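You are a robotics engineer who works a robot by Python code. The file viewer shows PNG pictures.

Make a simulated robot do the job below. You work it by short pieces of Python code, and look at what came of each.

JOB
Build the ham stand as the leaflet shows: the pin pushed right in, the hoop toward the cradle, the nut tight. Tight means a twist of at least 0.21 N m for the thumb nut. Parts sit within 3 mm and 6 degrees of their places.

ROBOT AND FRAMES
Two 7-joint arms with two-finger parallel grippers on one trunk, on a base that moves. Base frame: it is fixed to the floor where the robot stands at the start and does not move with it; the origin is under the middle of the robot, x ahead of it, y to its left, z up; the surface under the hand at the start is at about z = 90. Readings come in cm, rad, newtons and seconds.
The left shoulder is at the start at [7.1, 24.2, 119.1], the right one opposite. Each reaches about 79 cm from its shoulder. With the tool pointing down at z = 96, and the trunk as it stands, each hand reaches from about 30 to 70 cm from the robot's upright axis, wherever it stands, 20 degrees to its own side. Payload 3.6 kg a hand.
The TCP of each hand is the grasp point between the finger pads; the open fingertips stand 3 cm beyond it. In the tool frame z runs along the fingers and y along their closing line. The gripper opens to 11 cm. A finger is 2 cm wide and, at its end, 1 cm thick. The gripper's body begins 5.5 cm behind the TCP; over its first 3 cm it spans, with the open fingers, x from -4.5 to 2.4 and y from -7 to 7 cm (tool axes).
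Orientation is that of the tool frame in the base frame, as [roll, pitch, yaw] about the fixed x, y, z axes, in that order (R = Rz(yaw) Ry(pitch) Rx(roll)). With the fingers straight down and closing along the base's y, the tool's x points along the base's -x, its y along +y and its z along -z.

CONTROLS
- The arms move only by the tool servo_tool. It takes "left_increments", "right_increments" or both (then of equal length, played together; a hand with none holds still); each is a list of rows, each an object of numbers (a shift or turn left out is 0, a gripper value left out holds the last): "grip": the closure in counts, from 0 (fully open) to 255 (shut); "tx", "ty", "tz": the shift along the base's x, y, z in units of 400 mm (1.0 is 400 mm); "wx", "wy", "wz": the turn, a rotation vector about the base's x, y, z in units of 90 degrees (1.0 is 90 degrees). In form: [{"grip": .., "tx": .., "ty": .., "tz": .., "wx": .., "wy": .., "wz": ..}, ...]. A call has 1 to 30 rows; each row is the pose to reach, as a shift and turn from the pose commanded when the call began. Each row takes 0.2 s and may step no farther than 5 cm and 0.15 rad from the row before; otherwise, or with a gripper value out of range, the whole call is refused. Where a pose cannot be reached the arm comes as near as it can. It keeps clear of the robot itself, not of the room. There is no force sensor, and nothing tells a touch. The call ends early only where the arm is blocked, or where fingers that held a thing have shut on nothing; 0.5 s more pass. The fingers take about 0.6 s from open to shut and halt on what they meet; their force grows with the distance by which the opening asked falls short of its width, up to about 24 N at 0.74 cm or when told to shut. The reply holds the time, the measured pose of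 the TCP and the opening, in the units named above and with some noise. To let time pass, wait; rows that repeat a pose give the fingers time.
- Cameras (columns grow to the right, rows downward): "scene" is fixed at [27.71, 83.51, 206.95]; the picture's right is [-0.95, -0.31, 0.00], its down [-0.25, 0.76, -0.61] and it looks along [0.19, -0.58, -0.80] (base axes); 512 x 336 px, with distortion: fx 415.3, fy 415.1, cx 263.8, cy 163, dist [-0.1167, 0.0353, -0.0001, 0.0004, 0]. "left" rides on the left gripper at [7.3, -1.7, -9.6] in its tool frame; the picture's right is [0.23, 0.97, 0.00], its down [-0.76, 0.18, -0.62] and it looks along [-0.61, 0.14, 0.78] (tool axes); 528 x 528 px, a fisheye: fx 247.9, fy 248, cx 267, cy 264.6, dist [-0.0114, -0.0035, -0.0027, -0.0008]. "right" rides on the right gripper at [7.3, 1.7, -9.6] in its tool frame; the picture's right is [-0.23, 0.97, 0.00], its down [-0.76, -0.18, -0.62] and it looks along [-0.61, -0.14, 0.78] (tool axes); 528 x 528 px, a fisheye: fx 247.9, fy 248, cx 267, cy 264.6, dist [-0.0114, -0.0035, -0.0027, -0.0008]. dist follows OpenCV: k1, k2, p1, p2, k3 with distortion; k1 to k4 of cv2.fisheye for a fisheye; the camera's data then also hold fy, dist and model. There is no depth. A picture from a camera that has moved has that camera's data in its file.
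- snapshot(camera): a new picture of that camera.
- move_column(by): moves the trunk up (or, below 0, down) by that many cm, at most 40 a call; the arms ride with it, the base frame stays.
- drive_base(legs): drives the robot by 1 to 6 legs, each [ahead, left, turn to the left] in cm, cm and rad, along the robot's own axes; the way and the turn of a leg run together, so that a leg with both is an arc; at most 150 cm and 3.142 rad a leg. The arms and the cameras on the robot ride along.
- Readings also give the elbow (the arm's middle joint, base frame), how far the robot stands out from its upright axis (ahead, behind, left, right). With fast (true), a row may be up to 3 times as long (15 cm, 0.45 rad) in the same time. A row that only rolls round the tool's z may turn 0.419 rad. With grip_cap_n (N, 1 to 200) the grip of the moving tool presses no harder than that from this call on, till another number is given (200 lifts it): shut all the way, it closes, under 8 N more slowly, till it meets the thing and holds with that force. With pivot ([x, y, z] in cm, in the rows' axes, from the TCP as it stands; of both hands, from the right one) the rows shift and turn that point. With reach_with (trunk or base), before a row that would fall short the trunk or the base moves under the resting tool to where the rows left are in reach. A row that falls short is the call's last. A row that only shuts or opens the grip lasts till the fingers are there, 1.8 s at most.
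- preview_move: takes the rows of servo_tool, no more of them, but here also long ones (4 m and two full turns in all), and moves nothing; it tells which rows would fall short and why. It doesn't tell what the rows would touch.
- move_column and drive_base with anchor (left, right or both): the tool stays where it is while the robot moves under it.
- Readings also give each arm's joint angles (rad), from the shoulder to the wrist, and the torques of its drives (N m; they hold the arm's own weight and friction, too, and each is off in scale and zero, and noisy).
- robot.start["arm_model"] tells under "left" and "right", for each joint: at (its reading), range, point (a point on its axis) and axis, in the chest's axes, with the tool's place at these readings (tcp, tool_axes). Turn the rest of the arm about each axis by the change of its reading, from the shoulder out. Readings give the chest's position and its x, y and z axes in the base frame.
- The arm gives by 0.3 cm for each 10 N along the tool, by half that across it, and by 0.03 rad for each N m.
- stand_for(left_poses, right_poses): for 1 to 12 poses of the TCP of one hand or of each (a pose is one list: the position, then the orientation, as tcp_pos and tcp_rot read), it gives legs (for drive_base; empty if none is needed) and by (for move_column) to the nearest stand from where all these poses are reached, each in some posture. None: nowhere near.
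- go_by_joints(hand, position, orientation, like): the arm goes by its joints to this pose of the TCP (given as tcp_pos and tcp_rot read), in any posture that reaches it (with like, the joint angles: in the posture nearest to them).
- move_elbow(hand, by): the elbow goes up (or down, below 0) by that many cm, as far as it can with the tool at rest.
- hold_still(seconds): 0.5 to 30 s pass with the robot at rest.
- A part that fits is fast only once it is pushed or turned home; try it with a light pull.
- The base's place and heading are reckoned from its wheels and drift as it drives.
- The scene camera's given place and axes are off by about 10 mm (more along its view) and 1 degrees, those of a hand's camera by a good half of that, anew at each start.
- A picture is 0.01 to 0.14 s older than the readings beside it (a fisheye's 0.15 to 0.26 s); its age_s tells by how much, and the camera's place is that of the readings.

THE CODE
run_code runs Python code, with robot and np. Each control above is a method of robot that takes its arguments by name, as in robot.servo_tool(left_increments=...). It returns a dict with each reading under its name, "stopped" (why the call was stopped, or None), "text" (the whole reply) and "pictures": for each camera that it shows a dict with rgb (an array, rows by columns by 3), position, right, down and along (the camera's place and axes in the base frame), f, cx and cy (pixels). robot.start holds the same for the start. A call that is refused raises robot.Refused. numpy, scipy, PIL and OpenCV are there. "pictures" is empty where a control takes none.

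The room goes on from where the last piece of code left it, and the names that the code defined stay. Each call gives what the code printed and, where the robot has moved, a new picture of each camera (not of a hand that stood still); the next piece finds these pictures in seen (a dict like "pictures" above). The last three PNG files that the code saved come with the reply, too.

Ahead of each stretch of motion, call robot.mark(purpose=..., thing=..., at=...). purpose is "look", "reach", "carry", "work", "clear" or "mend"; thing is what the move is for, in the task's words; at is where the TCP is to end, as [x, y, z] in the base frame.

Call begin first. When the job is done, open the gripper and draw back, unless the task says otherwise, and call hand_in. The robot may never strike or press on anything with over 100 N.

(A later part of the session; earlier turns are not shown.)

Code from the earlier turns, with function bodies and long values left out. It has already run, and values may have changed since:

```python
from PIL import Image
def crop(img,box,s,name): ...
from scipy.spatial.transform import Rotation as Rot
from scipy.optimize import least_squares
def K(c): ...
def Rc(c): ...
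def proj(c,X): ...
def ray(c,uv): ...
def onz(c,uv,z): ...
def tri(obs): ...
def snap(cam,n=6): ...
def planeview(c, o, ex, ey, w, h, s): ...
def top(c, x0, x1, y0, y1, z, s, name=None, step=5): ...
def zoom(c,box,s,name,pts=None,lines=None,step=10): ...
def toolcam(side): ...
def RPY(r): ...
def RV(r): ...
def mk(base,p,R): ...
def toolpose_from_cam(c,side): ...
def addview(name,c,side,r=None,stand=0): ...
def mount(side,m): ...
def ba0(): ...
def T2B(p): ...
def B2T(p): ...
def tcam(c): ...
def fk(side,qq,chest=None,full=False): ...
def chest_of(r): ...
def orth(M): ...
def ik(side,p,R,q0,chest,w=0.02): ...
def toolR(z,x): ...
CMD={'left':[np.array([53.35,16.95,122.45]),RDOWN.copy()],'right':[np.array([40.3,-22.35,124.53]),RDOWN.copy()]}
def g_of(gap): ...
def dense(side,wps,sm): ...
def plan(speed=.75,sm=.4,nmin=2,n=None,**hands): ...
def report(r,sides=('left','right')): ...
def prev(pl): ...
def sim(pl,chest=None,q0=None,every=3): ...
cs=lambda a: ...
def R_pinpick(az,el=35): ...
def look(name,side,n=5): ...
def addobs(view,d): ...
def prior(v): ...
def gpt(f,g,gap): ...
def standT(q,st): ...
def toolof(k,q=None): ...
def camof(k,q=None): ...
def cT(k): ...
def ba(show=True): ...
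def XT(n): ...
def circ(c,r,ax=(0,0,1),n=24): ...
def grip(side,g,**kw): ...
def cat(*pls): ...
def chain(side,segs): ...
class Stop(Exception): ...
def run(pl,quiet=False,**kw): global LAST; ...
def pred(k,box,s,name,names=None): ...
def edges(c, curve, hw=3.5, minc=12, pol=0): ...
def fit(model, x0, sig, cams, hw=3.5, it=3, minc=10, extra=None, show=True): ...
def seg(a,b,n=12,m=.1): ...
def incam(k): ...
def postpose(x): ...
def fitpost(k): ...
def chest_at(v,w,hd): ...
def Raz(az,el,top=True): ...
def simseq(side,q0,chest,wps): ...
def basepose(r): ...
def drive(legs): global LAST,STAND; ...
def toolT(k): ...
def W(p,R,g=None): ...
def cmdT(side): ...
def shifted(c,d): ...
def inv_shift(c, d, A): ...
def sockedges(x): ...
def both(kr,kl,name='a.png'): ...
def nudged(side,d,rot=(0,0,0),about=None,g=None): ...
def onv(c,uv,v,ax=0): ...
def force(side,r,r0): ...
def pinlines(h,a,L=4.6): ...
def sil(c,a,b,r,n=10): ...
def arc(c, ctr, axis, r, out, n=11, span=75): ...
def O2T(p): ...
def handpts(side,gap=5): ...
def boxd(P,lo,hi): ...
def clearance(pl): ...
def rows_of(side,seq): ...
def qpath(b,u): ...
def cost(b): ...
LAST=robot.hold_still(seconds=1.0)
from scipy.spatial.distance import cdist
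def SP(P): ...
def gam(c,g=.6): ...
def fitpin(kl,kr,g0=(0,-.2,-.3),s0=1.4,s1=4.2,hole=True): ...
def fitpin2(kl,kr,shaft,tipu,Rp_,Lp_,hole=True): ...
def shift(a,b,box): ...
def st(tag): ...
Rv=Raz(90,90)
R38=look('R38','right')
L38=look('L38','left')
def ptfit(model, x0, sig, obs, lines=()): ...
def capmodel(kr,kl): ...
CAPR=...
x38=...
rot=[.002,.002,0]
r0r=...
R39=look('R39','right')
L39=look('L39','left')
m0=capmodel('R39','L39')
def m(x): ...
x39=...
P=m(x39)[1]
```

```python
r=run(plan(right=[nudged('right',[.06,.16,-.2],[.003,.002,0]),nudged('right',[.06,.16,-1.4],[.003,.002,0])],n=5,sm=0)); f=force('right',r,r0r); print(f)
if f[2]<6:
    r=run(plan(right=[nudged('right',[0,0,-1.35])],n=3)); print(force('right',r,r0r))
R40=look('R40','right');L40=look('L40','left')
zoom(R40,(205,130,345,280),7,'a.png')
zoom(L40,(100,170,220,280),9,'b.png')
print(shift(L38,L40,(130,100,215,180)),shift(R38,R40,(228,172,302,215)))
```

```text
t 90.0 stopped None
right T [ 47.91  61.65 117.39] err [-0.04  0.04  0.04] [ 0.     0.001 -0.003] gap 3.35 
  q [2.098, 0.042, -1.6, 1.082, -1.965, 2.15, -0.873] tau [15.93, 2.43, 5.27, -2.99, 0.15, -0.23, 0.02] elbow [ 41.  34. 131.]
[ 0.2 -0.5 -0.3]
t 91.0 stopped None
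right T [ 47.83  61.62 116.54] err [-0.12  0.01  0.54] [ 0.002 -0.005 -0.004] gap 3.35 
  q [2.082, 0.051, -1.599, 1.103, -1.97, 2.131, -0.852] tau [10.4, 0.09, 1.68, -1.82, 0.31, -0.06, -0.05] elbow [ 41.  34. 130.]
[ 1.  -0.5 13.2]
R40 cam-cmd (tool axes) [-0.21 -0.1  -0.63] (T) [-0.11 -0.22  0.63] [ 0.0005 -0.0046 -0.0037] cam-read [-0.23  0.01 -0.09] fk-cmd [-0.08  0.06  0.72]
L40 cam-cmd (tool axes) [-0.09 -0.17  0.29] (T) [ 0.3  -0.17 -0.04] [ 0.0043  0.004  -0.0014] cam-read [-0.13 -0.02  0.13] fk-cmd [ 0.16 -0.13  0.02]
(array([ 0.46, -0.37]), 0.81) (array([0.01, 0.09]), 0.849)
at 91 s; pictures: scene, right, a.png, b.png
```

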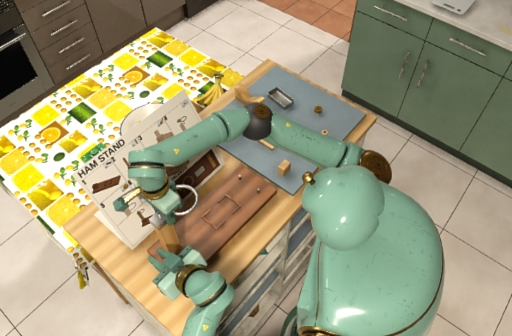

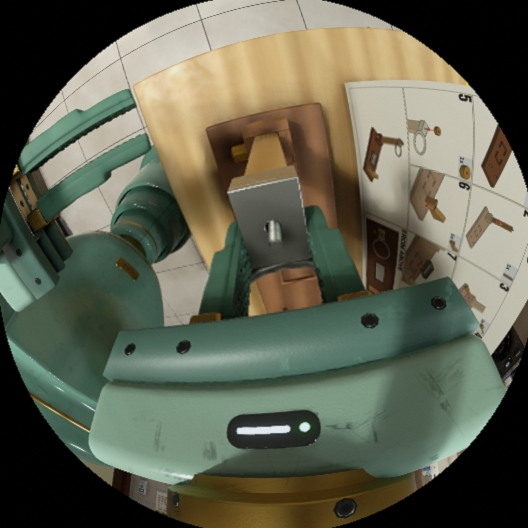

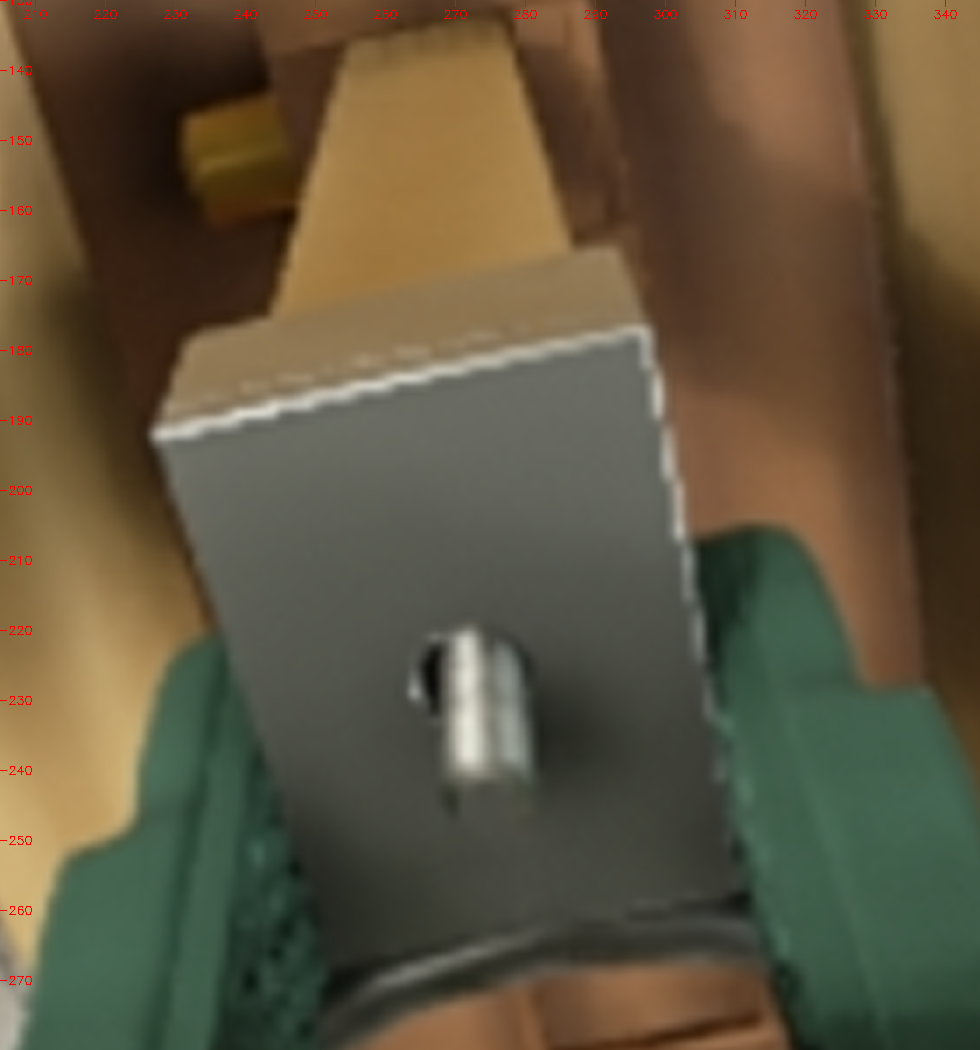

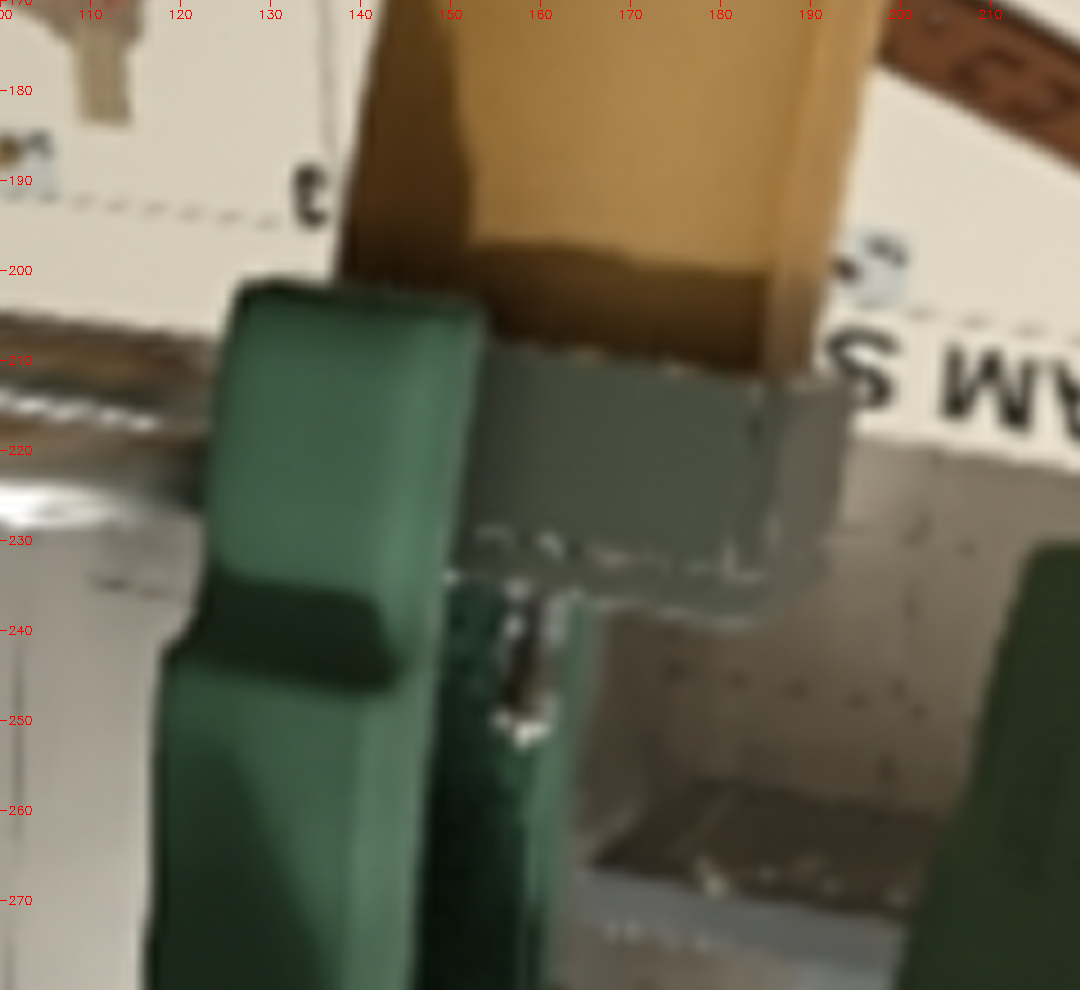

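```python
print([l for l in LAST['text'].split('\n') if 'allow' in l])
p,R=cmdT('right')
robot.mark(purpose='clear',thing='hoop',at=W(p+[0,0,5],R)[0].round(1).tolist())
run(plan(right=[W(p+[0,0,.45],R,g_of(5.4))],n=2),quiet=True)
p,R=cmdT('right'); Rn=Raz(125,90); p_nut=np.array([49.7,-12.1,94.3])
pl=plan(right=[W(p+[0,0,6],R),W([48.5,45,122],Raz(98,90)),W([49.7,-6,102],Raz(122,90)),W(p_nut+[0,0,4.2],Rn,g_of(5))],speed=.85,sm=.35); prev(pl); sim(pl); clearance(pl)
robot.mark(purpose='reach',thing='thumb nut',at=W(p_nut,Rn)[0].round(1).tolist())
r=run(pl)
R41=look('R41','right');L41=look('L41','left')
zoom(cT('R41'),(225,165,325,265),9,'a.png',lines=[circ(XT('nut'),1.5),circ(XT('nut')-[0,0,1.7],1.5)])
zoom(L41,(30,170,220,280),7,'b.png')
```

```text
["right joints allow a turn about the tool's z of: [4.189, -2.094]"]
22 rows: every row is in reach
right 2 [ 2.21  0.13 -1.62  1.13 -1.93  2.24 -0.99] 0.0 elb [ 41.  31. 134.] wr [ 48.  58. 141.] tcp [ 48.  58. 122.]
right 5 [ 2.24  0.53 -1.61  1.58 -1.91  2.25 -1.06] 0.0 elb [ 42.  19. 133.] wr [ 48.  46. 141.] tcp [ 48.  46. 122.]
right 8 [ 2.25  0.91 -1.67  1.88 -1.94  2.23 -1.23] 0.0 elb [ 40.   7. 130.] wr [ 48.  34. 137.] tcp [ 48.  34. 118.]
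right 11 [ 2.31  1.28 -1.81  2.03 -2.08  2.26 -1.57] 0.0 elb [ 34.  -1. 125.] wr [ 49.  23. 132.] tcp [ 49.  23. 113.]
right 14 [ 2.32  1.6  -1.87  2.01 -2.34  2.36 -2.08] 0.0 elb [ 27.  -6. 119.] wr [ 49.  11. 128.] tcp [ 49.  11. 109.]
right 17 [ 2.22  1.8  -1.83  1.81 -2.47  2.31 -2.55] 0.0 elb [ 22.  -8. 116.] wr [ 49.  -0. 123.] tcp [ 49.  -0. 104.]
right 20 [ 2.2   1.86 -1.9   1.49 -2.43  2.09 -2.87] 0.0 elb [ 21.  -8. 115.] wr [ 49. -11. 118.] tcp [ 49. -11.  99.]
right 21 [ 2.2   1.85 -1.93  1.43 -2.4   2.04 -2.92] 0.0 elb [ 21.  -8. 115.] wr [ 49. -12. 118.] tcp [ 49. -12.  99.]
right to post [2.2, 2.4, 3.4, 6.7, 10.3, 13.4, 14.3, 15.7, 18.0, 20.9, 24.1, 27.6, 31.2, 34.9, 38.8, 42.6, 46.5, 50.4, 54.3, 57.9, 60.7, 62.1] 
  min z [115, 118, 119, 119, 119, 119, 118, 116, 115, 113, 112, 110, 109, 107, 106, 104, 103, 101, 100, 98, 96, 96]
t 96.9 stopped None
right T [ 49.15 -12.47  98.43] err [-0.02  0.02 -0.07] [-0.003 -0.005 -0.003] gap 5.14 
  q [2.009, 1.845, -1.81, 1.438, -2.297, 1.955, -2.854] tau [2.05, -4.48, 5.96, -0.45, 0.13, -0.22, 0.02] elbow [ 20.  -9. 116.]
R41 cam-cmd (tool axes) [-0.31 -0.12  0.18] (T) [ 0.08 -0.33 -0.18] [-0.006  -0.0046 -0.0037] cam-read [-0.34 -0.12  0.11] fk-cmd [-0.14 -0.16 -0.17]
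L41 cam-cmd (tool axes) [-0.12 -0.18  0.34] (T) [ 0.36 -0.18 -0.04] [ 0.0044  0.0045 -0.0015] cam-read [-0.13 -0.02  0.13] fk-cmd [ 0.16 -0.36 -0.11]
at 97 s; pictures: scene, right, a.png, b.png
```

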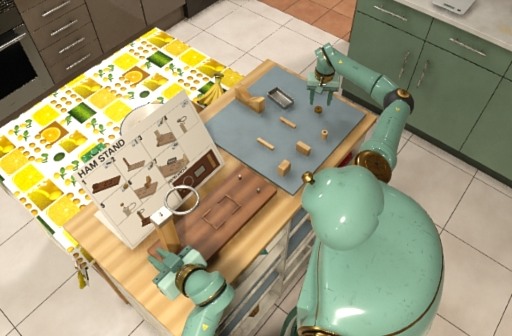

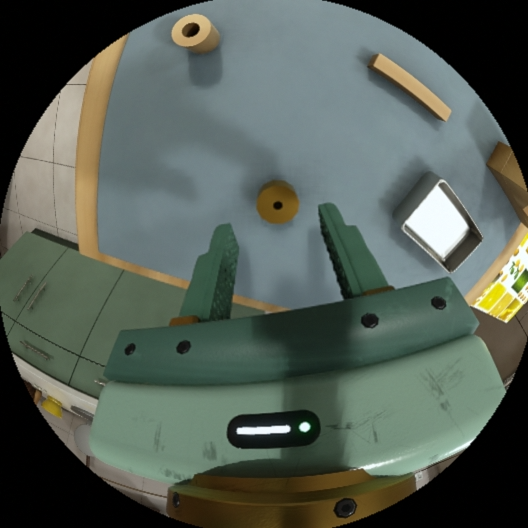

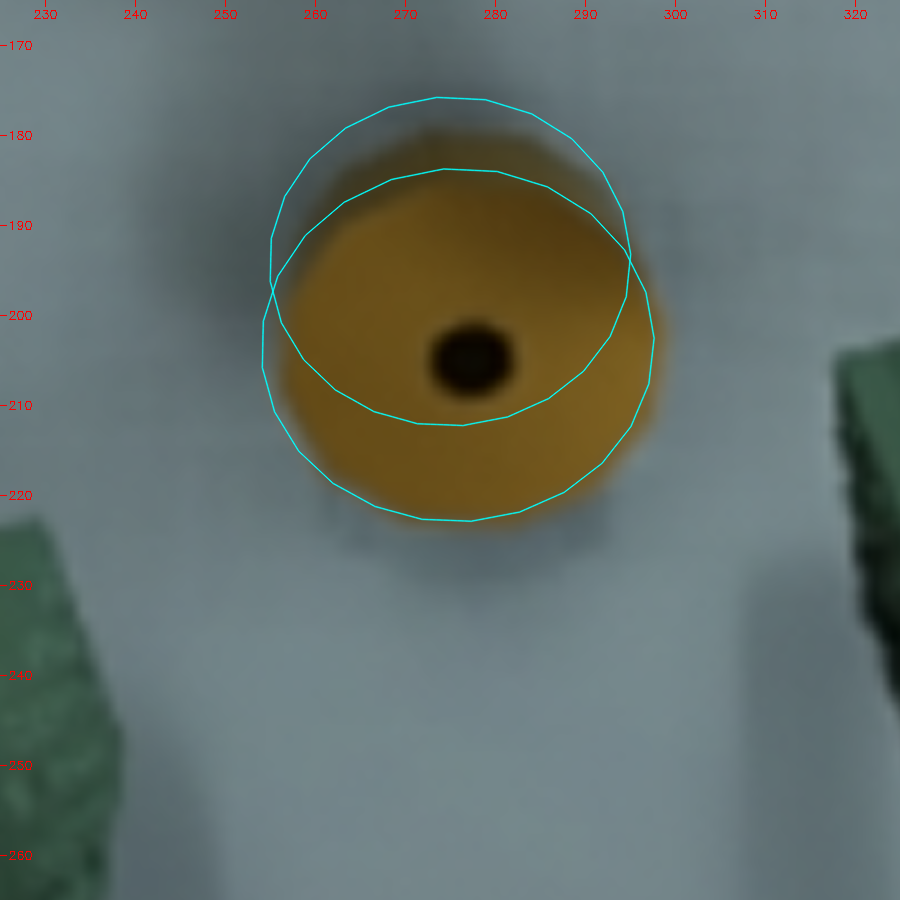

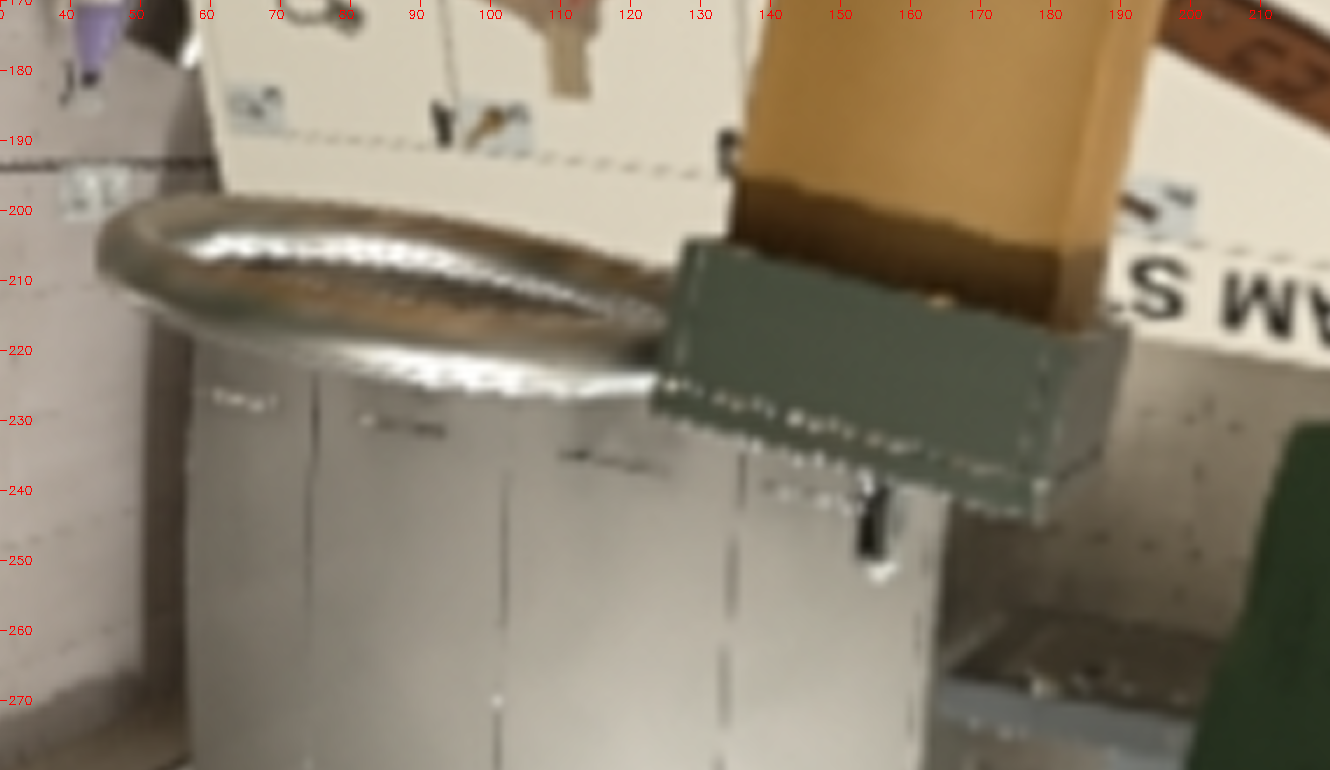

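```python
n0=XT('nut'); Ls=[circ(n0,1.47),circ(n0-[0,0,1.4],1.47),circ([n0[0],n0[1],91.08],1.47)]
ims=[]
for k in('L1','L2','L4'):
    c=cT(k); u,v=proj(c,n0-[0,0,.8]); ims.append(np.vstack([zoom(gam(c),(int(u)-22,int(v)-22,int(u)+22,int(v)+22),11,None,lines=l) for l in(Ls,None)]))
Image.fromarray(np.hstack(ims)).save('a.png')
nc=onz(cT('R41'),(277.4,205),n0[2]); print(nc,toolT('R41')[0])
top(gam(cT('R41')),nc[0]-2.2,nc[0]+2.2,nc[1]-2.2,nc[1]+2.2,n0[2],160,'b.png',1)
```

```text
[ 49.80367437 -11.94835058  92.84807437] [ 49.72106103 -12.20263598  98.41817337]
at 97 s; pictures: a.png, b.png
```

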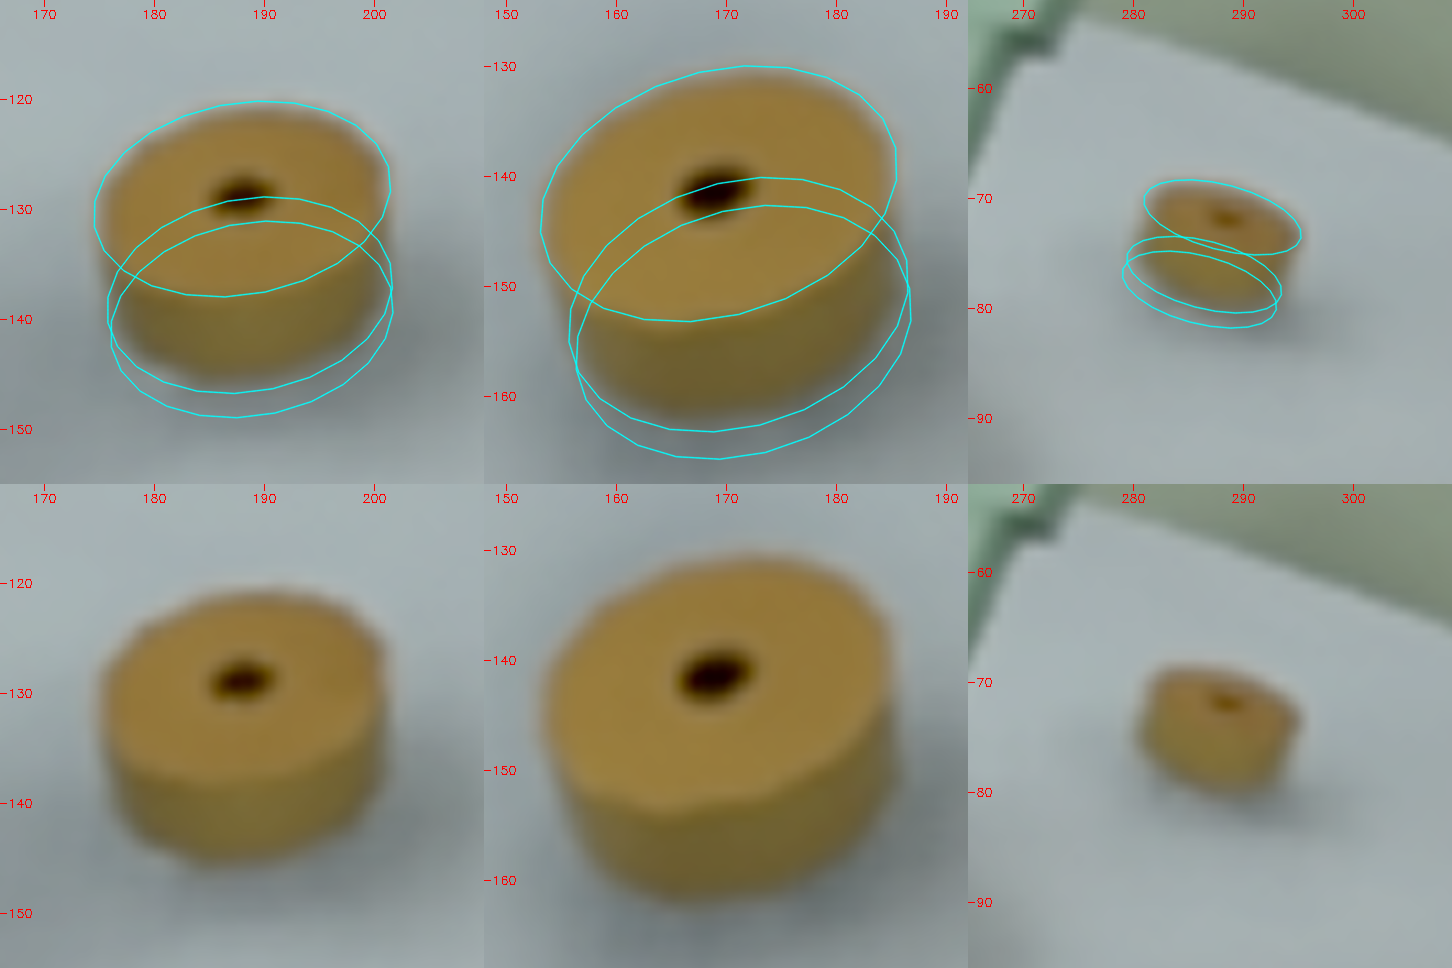

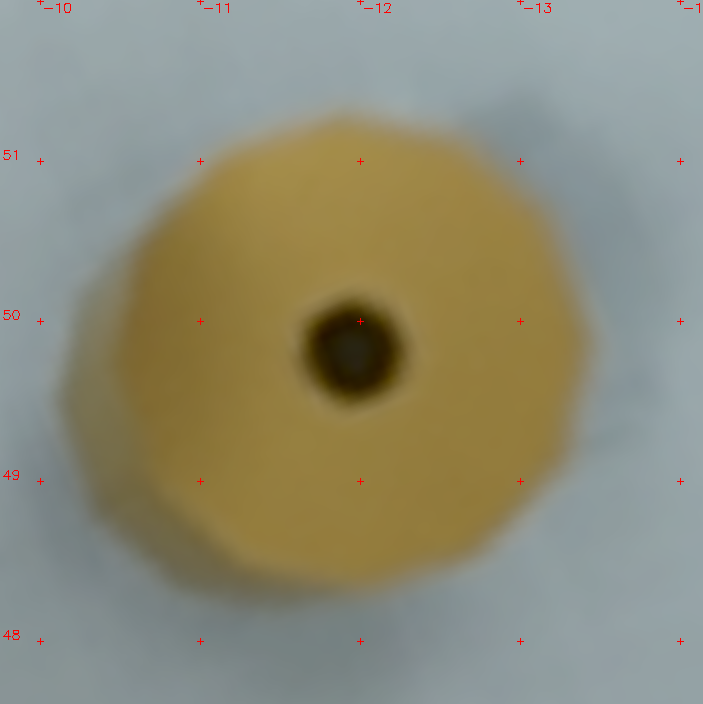

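```python
pT,RT=toolT('R41'); p,R=cmdT('right')
r=run(plan(right=[W(p+np.array([49.80,-11.95,94.35])-pT,RV([.004,.004,0])@Raz(107.7,90),g_of(4.4))],n=4),quiet=True)
r=grip('right',255)
R42=look('R42','right')
zoom(incam('R42'),(225,180,325,280),9,'a.png',lines=[circ([0,0,1.5],1.5),circ([0,0,1.5],.3),circ([0,0,2.7],1.5)])
```

```text
t 98.6 stopped None
right T [ 49.25 -12.07  94.4 ] err [ 0.    0.17 -0.03] [-0.003  0.003  0.001] gap 2.91 
  q [2.087, 1.84, -1.988, 1.424, -2.231, 1.824, -2.484] tau [2.02, -6.7, 5.81, -0.72, 0.23, -0.25, 0.0] elbow [ 21.  -8. 116.]
R42 cam-cmd (tool axes) [ 0.01 -0.07 -0.06] (T) [-0.07 -0.01  0.06] [-0.004   0.0034  0.0001] cam-read [-0.15 -0.12 -0.1 ] fk-cmd [-0.12  0.13 -0.13]
at 99 s; pictures: scene, right, a.png
```

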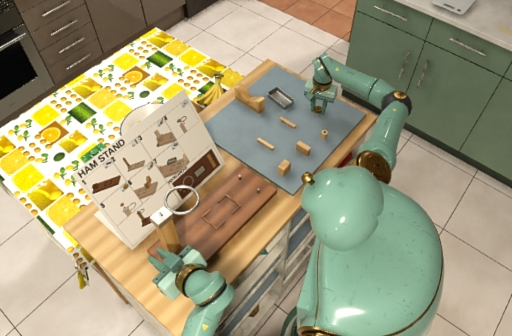

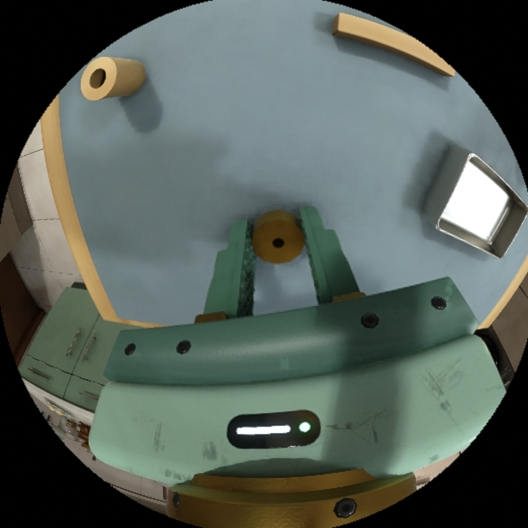

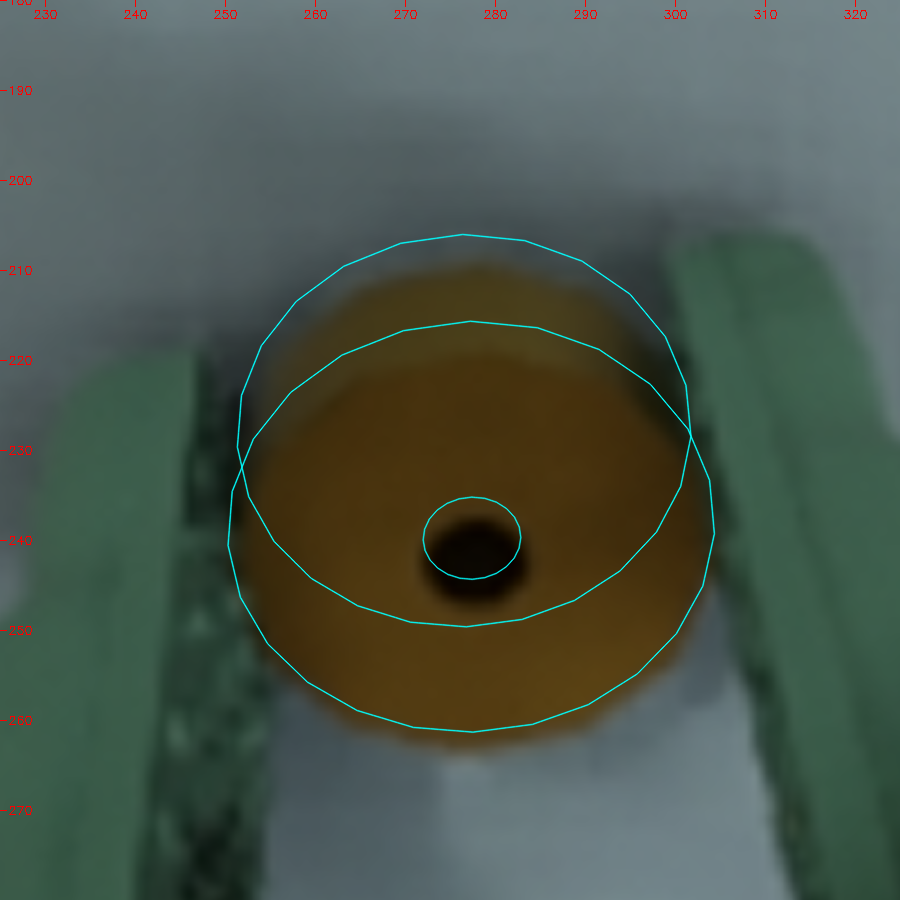

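```python
p,R=cmdT('right'); Rn2=Raz(195,90)
pl=chain('right',[([W(p+[0,0,2.2],R)],dict(n=2)),([W(p+[0,1.5,6],R),W([49,46,122.5],Raz(176,90)),W([49.0,63,123],Rn2)],dict(speed=.75,sm=.5))]); prev(pl); sim(pl); clearance(pl)
a=CMD['left']; dd=[round(cdist(a[0]+handpts('left',2.2)@a[1].T,b[0]+handpts('right',3.4)@b[1].T).min(),1) for b in pl['right']]; print(dd); assert min(dd)>3.5
robot.mark(purpose='carry',thing='thumb nut',at=W([48.3,63,120.5],Rn2)[0].round(1).tolist())
r=run(pl)
R43=look('R43','right');L43=look('L43','left')
zoom(R43,(205,150,345,280),7,'a.png')
zoom(L43,(110,195,210,310),8,'b.png')
```

```text
26 rows: every row is in reach
right 2 [ 2.05  1.84 -1.85  1.46 -2.31  1.97 -2.54] 0.0 elb [ 21.  -8. 116.] wr [ 49. -12. 117.] tcp [ 49. -12.  98.]
right 5 [ 2.02  1.82 -1.69  1.73 -2.39  2.2  -2.54] 0.0 elb [ 21.  -8. 117.] wr [ 49.  -4. 122.] tcp [ 49.  -3. 103.]
right 8 [ 2.05  1.68 -1.63  1.94 -2.36  2.33 -2.48] 0.0 elb [ 25.  -7. 118.] wr [ 49.   7. 126.] tcp [ 49.   7. 107.]
right 11 [ 2.09  1.45 -1.58  2.02 -2.26  2.38 -2.39] 0.0 elb [ 31.  -4. 121.] wr [ 49.  17. 130.] tcp [ 49.  17. 111.]
right 14 [ 2.1   1.14 -1.51  1.98 -2.16  2.39 -2.33] 0.0 elb [ 37.   2. 125.] wr [ 49.  27. 134.] tcp [ 49.  27. 115.]
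right 17 [ 2.13  0.81 -1.48  1.8  -2.1   2.39 -2.38] 0.0 elb [ 42.  10. 128.] wr [ 49.  37. 138.] tcp [ 49.  37. 119.]
right 20 [ 2.17  0.48 -1.5   1.5  -2.07  2.38 -2.54] 0.0 elb [ 43.  20. 132.] wr [ 49.  47. 141.] tcp [ 49.  47. 122.]
right 23 [ 2.18  0.11 -1.55  1.08 -2.05  2.34 -2.8 ] 0.0 elb [ 41.  31. 133.] wr [ 49.  58. 142.] tcp [ 49.  58. 123.]
right 25 [ 2.21 -0.09 -1.64  0.78 -2.    2.33 -2.99] 0.001 elb [ 38.  37. 133.] wr [ 49.  63. 142.] tcp [ 49.  63. 123.]
right to post [61.2, 61.3, 60.8, 59.4, 56.8, 53.5, 50.3, 47.1, 43.9, 40.9, 37.9, 35.0, 32.2, 29.6, 27.0, 23.8, 20.8, 18.1, 15.8, 13.9, 12.4, 9.0, 5.5, 2.8, 2.5, 2.5] 
  min z [93, 94, 95, 97, 99, 100, 102, 103, 104, 106, 107, 108, 110, 111, 112, 113, 115, 116, 117, 119, 119, 120, 120, 120, 120, 120]
[67.3, 67.2, 66.4, 64.4, 61.1, 57.7, 54.2, 50.8, 47.6, 44.4, 41.2, 38.2, 35.1, 32.2, 29.3, 26.6, 24.0, 21.6, 19.4, 17.4, 15.2, 13.1, 11.3, 9.8, 7.9, 7.2]
t 104.3 stopped None
right T [ 48.6   62.9  122.94] err [ 0.02  0.29 -0.06] [ 0.003 -0.003 -0.008] gap 2.91 
  q [2.201, -0.096, -1.632, 0.775, -2.009, 2.323, -2.978] tau [14.93, 3.34, 3.57, -3.25, 0.06, -0.25, 0.02] elbow [ 38.  37. 133.]
R43 cam-cmd (tool axes) [-0.06  0.32  0.02] (T) [-0.02  0.32 -0.02] [-0.0004 -0.0051 -0.0061] cam-read [ 0.03  0.04 -0.04] fk-cmd [-0.05  0.18  0.13]
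L43 cam-cmd (tool axes) [-0.12 -0.14  0.36] (T) [ 0.38 -0.14 -0.05] [ 0.0043  0.0046 -0.0013] cam-read [-0.13 -0.02  0.13] fk-cmd [ 0.18 -0.25  0.03]
at 104 s; pictures: scene, right, a.png, b.png
```

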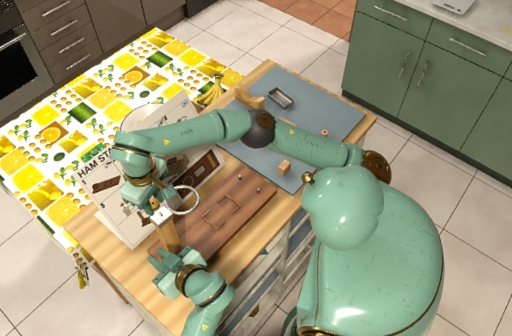

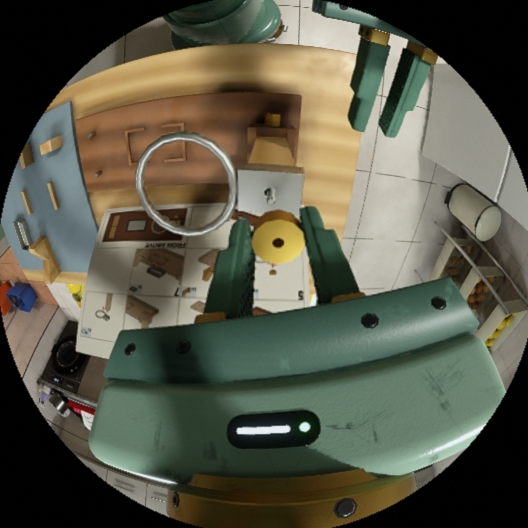

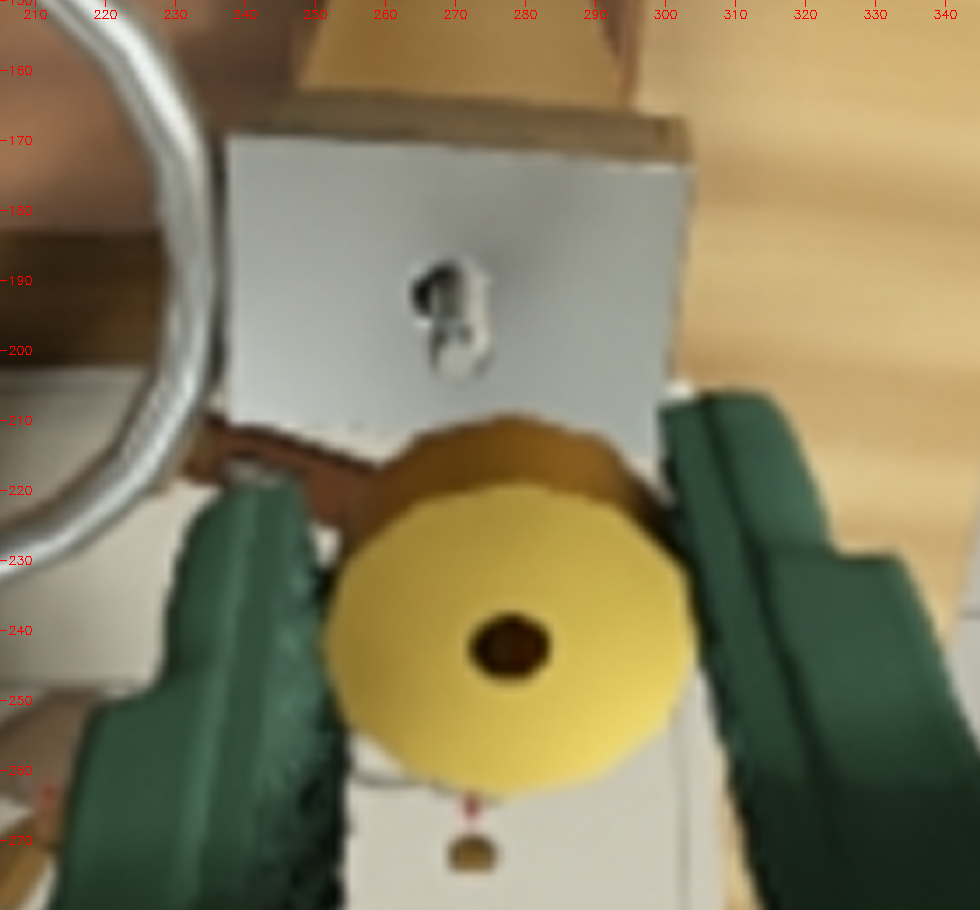

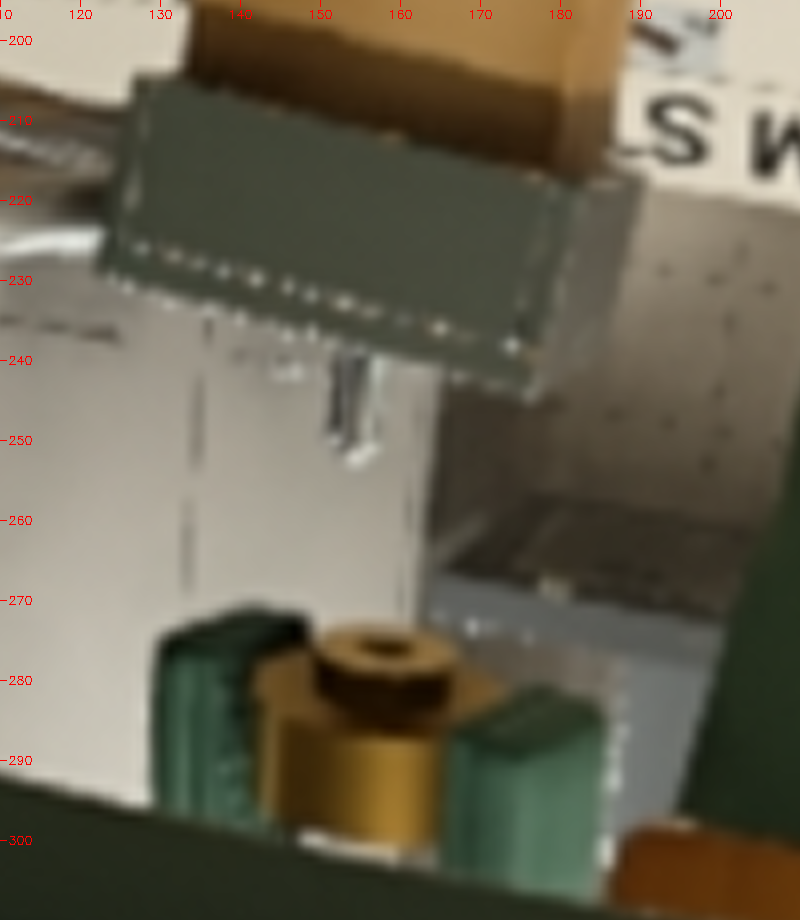

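```python
def nutmodel(kr,kl):
    cr,cl=cT(kr),cT(kl); pT,RT=toolT(kr)
    def m(x):
        g=lambda a,b,c:x[3:6]+RV(x[6:9])@[a,b,c]
        P=dict(tip=x[:3],hole=g(0,0,0),n_t=pT+RT@[x[9],0,x[10]],n_b=pT+RT@[x[9],0,x[10]+x[11]])
        for n,a,b in(('nl',-1,1),('fl',1,1),('nr',-1,-1),('fr',1,-1)): P['t_'+n]=g(1.68*a,2.38*b,0);P['b_'+n]=g(1.68*a,2.38*b,-1.96)
        return [cr,shifted(cl,x[12:18])],P
    return m
m=nutmodel('R43','L43')
x43=ptfit(m,np.r_[48.3,62.9,117.45,48.3,62.8,115.9,.1,0,0,-.15,1.5,1.8,x38[9:15]],[1,1,.12,1,1,.3,.1,.1,.1,.2,.12,.05,.12,.12,.12,.003,.003,.003],
 [(0,'tip',(270.4,200.7),.4),(1,'tip',(154.2,252.8),.4),(0,'t_nr',(237.2,169.3),.4),(0,'t_nl',(304.2,173.5),.4),(0,'t_fr',(237.8,210.3),.5),(0,'hole',(269.3,191.5),.6),(0,'b_nl',(302.3,166.8),.6),
  (1,'t_nl',(177.3,245),.6),(1,'t_nr',(122,228.5),.5),(1,'b_nl',(182.3,218),.8),(1,'b_nr',(126.8,204),.5),(1,'b_fl',(191,217.3),.5),(0,'n_t',(277.8,242.5),.3),(1,'n_b',(158.2,275.9),.3)])
P=m(x43)[1]; print(P['tip'],P['n_b'],P['hole']); print('tool z',toolT('R43')[1][:,2])
```

```text
x [ 48.432  62.879 117.485  48.437  62.802 115.934   0.099  -0.017  -0.015  -0.172   1.492   1.822  -0.095  -0.126  -0.182   0.001   0.002  -0.001] 
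sd [0.04  0.027 0.064 0.028 0.017 0.064 0.009 0.014 0.007 0.042 0.061 0.049 0.097 0.066 0.08  0.003 0.003 0.003] 
res [ 0.7  0.2 -1.  -0.3 -0.2 -0.8 -0.4 -0.1 -0.4  0.6 -0.1  1.4  1.2 -0.4 -0.7 -1.3 -0.8  0.8  1.2  0.6  0.3 -0.1  1.  -0.4  0.8 -0.3  0.5  0.3]
[ 48.43249745  62.87863002 117.48498482] [ 49.18039809  63.24460786 119.65904857] [ 48.43695226  62.80206669 115.93373791]
tool z [ 0.00508071 -0.00044333 -0.99998699]
at 104 s; pictures: none, as the robot has not moved
```

```python
r0r=run(plan(right=[nudged('right',P['tip']+[0,0,.3]-P['n_b'],[.008,.005,-.02],P['n_b'])],n=3))
R44=look('R44','right');L44=look('L44','left')
zoom(R44,(215,165,335,275),8,'a.png')
zoom(L44,(115,195,200,290),10,'b.png')
print(shift(L43,L44,(120,160,200,240)))
```

```text
t 105.5 stopped None
right T [ 47.92  62.51 121.12] err [ 0.07  0.29 -0.  ] [ 0.004  0.    -0.002] gap 2.91 
  q [2.155, -0.028, -1.581, 0.927, -2.009, 2.265, -2.84] tau [15.46, 3.19, 4.28, -2.99, 0.06, -0.21, 0.03] elbow [ 39.  36. 132.]
R44 cam-cmd (tool axes) [-0.16  0.16  0.03] (T) [ 0.12  0.2  -0.03] [ 0.002  -0.0025 -0.0005] cam-read [-0.02 -0.11  0.03] fk-cmd [-0.05  0.17  0.18]
L44 cam-cmd (tool axes) [-0.1  -0.11  0.36] (T) [ 0.37 -0.11 -0.06] [ 0.0038  0.0046 -0.0013] cam-read [-0.13 -0.02  0.13] fk-cmd [ 0.17 -0.26  0.02]
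(array([ 0.58, -0.1 ]), 0.979)
at 106 s; pictures: scene, right, a.png, b.png
```

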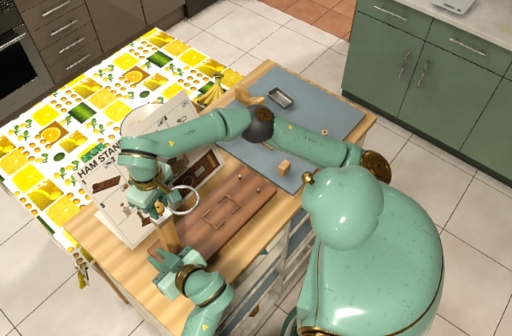

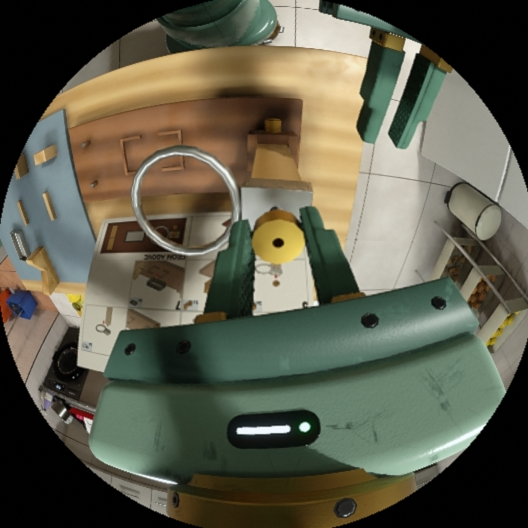

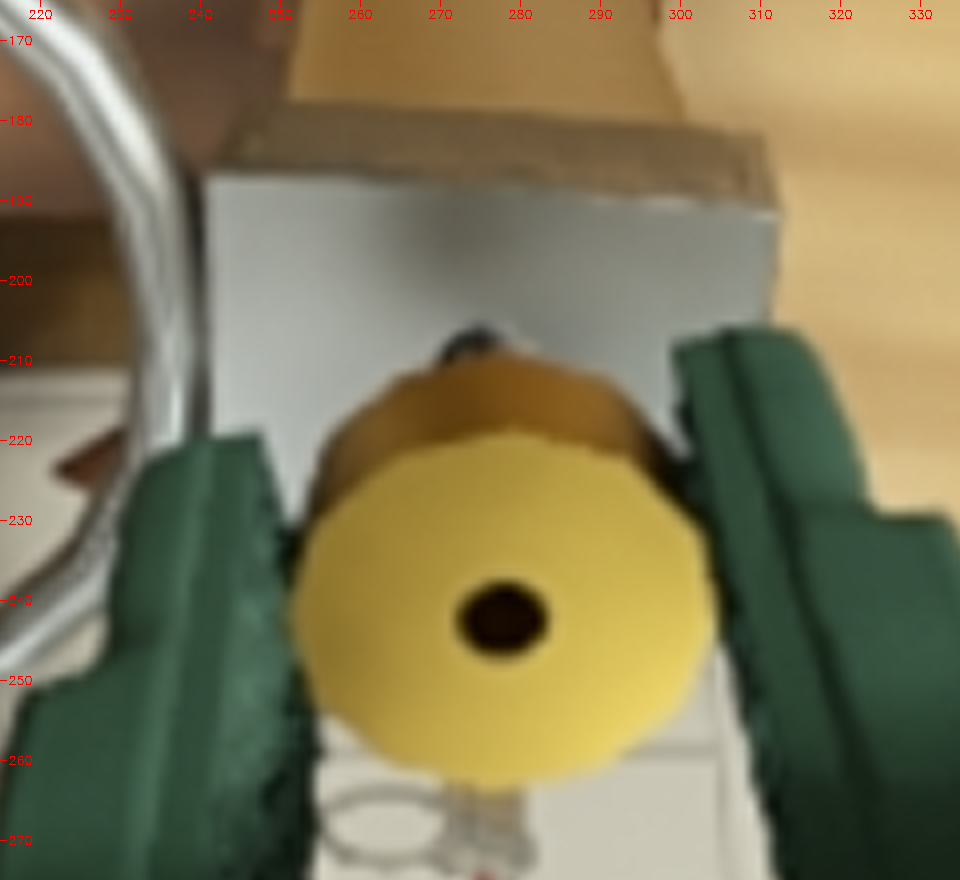

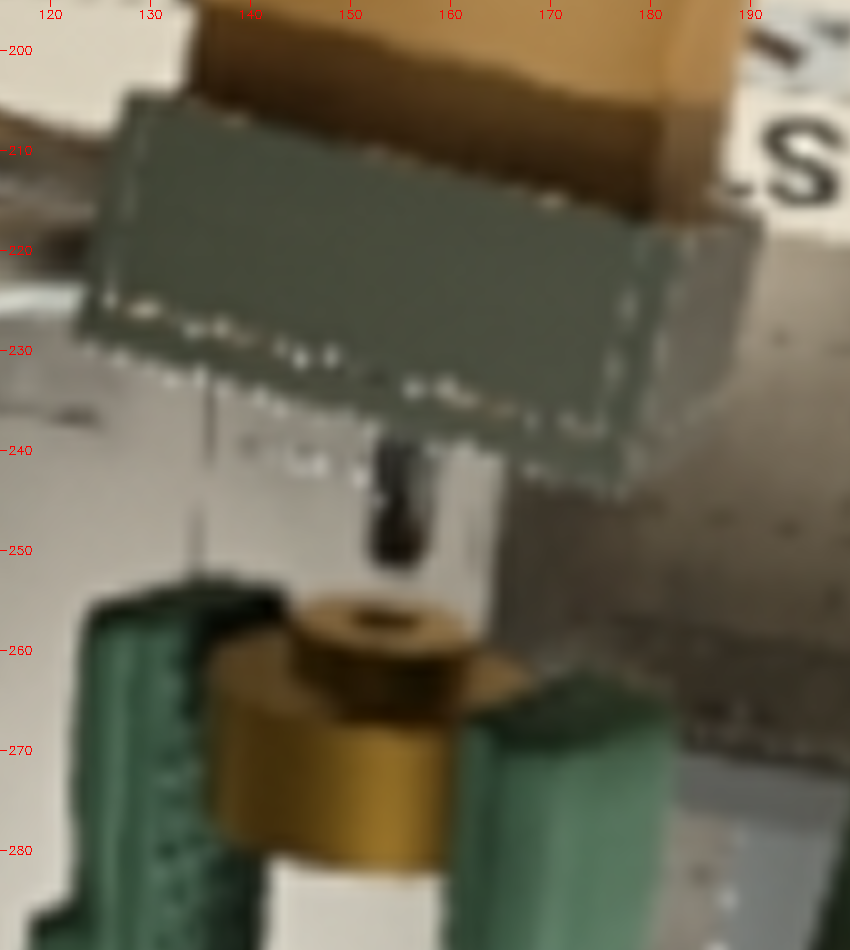

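```python
m0=nutmodel('R44','L44')
def m(x):
    y=x.copy(); y[:3]=x43[:3]+x[3:6]-x43[3:6]; return m0(y)
x44=ptfit(m,x43,[1,1,1,.3,.3,.2,.005,.005,.005,.01,.01,.01,.25,.25,.25,.002,.002,.002],
 [(1,'tip',(154.6,252.5),.4),(0,'t_nr',(240.4,186.8),.4),(0,'t_nl',(312.6,191.4),.4),(0,'b_nl',(310.2,181.6),.6),
  (1,'t_nl',(177.8,244.9),.6),(1,'t_nr',(122.5,228.4),.5),(1,'b_nr',(127.3,204),.5),(1,'b_fl',(191.5,217.2),.5),(1,'n_b',(153.5,257),.3)])
P=m(x44)[1]; d=P['tip']-P['n_b']; print(d)
assert abs(d[:2]).max()<.25
r=run(plan(right=[nudged('right',[d[0],d[1],-.1]),nudged('right',d+[0,0,-.3])],n=4,sm=0)); print(force('right',r,r0r))
R45=look('R45','right');L45=look('L45','left')
zoom(R45,(215,165,335,275),6,'a.png')
zoom(L45,(115,195,200,290),10,'b.png')
print([l for l in LAST['text'].split('\n') if 'allow' in l])
```

```text
x [ 48.432  62.879 117.485  48.418  62.836 115.844   0.1    -0.016  -0.015  -0.171   1.492   1.822  -0.17   -0.143  -0.268   0.001   0.002  -0.001] 
sd [1.    1.    1.    0.021 0.017 0.033 0.004 0.005 0.004 0.01  0.01  0.01  0.122 0.061 0.057 0.002 0.002 0.002] 
res [-0.6  0.2 -0.2  0.1 -0.  -0.4  0.4  0.8 -0.5 -1.1 -0.5  0.9  0.7 -0.1  1.  -0.1  0.1 -0. ]
[-0.07226191  0.06341572 -0.40314724]
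t 106.9 stopped None
right T [ 47.77  62.51 120.37] err [-0.    0.23 -0.05] [ 0.004  0.    -0.002] gap 2.91 
  q [2.14, -0.016, -1.573, 0.96, -2.011, 2.248, -2.806] tau [15.4, 2.59, 4.4, -3.2, 0.19, -0.13, 0.0] elbow [ 40.  36. 132.]
[ 0.5 -0.4 -0.1]
R45 cam-cmd (tool axes) [-0.07 -0.03 -0.04] (T) [ 0.08 -0.01  0.04] [ 0.0043 -0.0013 -0.0009] cam-read [-0.02 -0.25 -0.1 ] fk-cmd [-0.1   0.08  0.19]
L45 cam-cmd (tool axes) [-0.11 -0.13  0.36] (T) [ 0.37 -0.13 -0.06] [ 0.004   0.0046 -0.0014] cam-read [-0.13 -0.01  0.13] fk-cmd [ 0.19 -0.27  0.02]
["right joints allow a turn about the tool's z of: [6.109, -0.175]"]
at 107 s; pictures: scene, right, a.png, b.png
```

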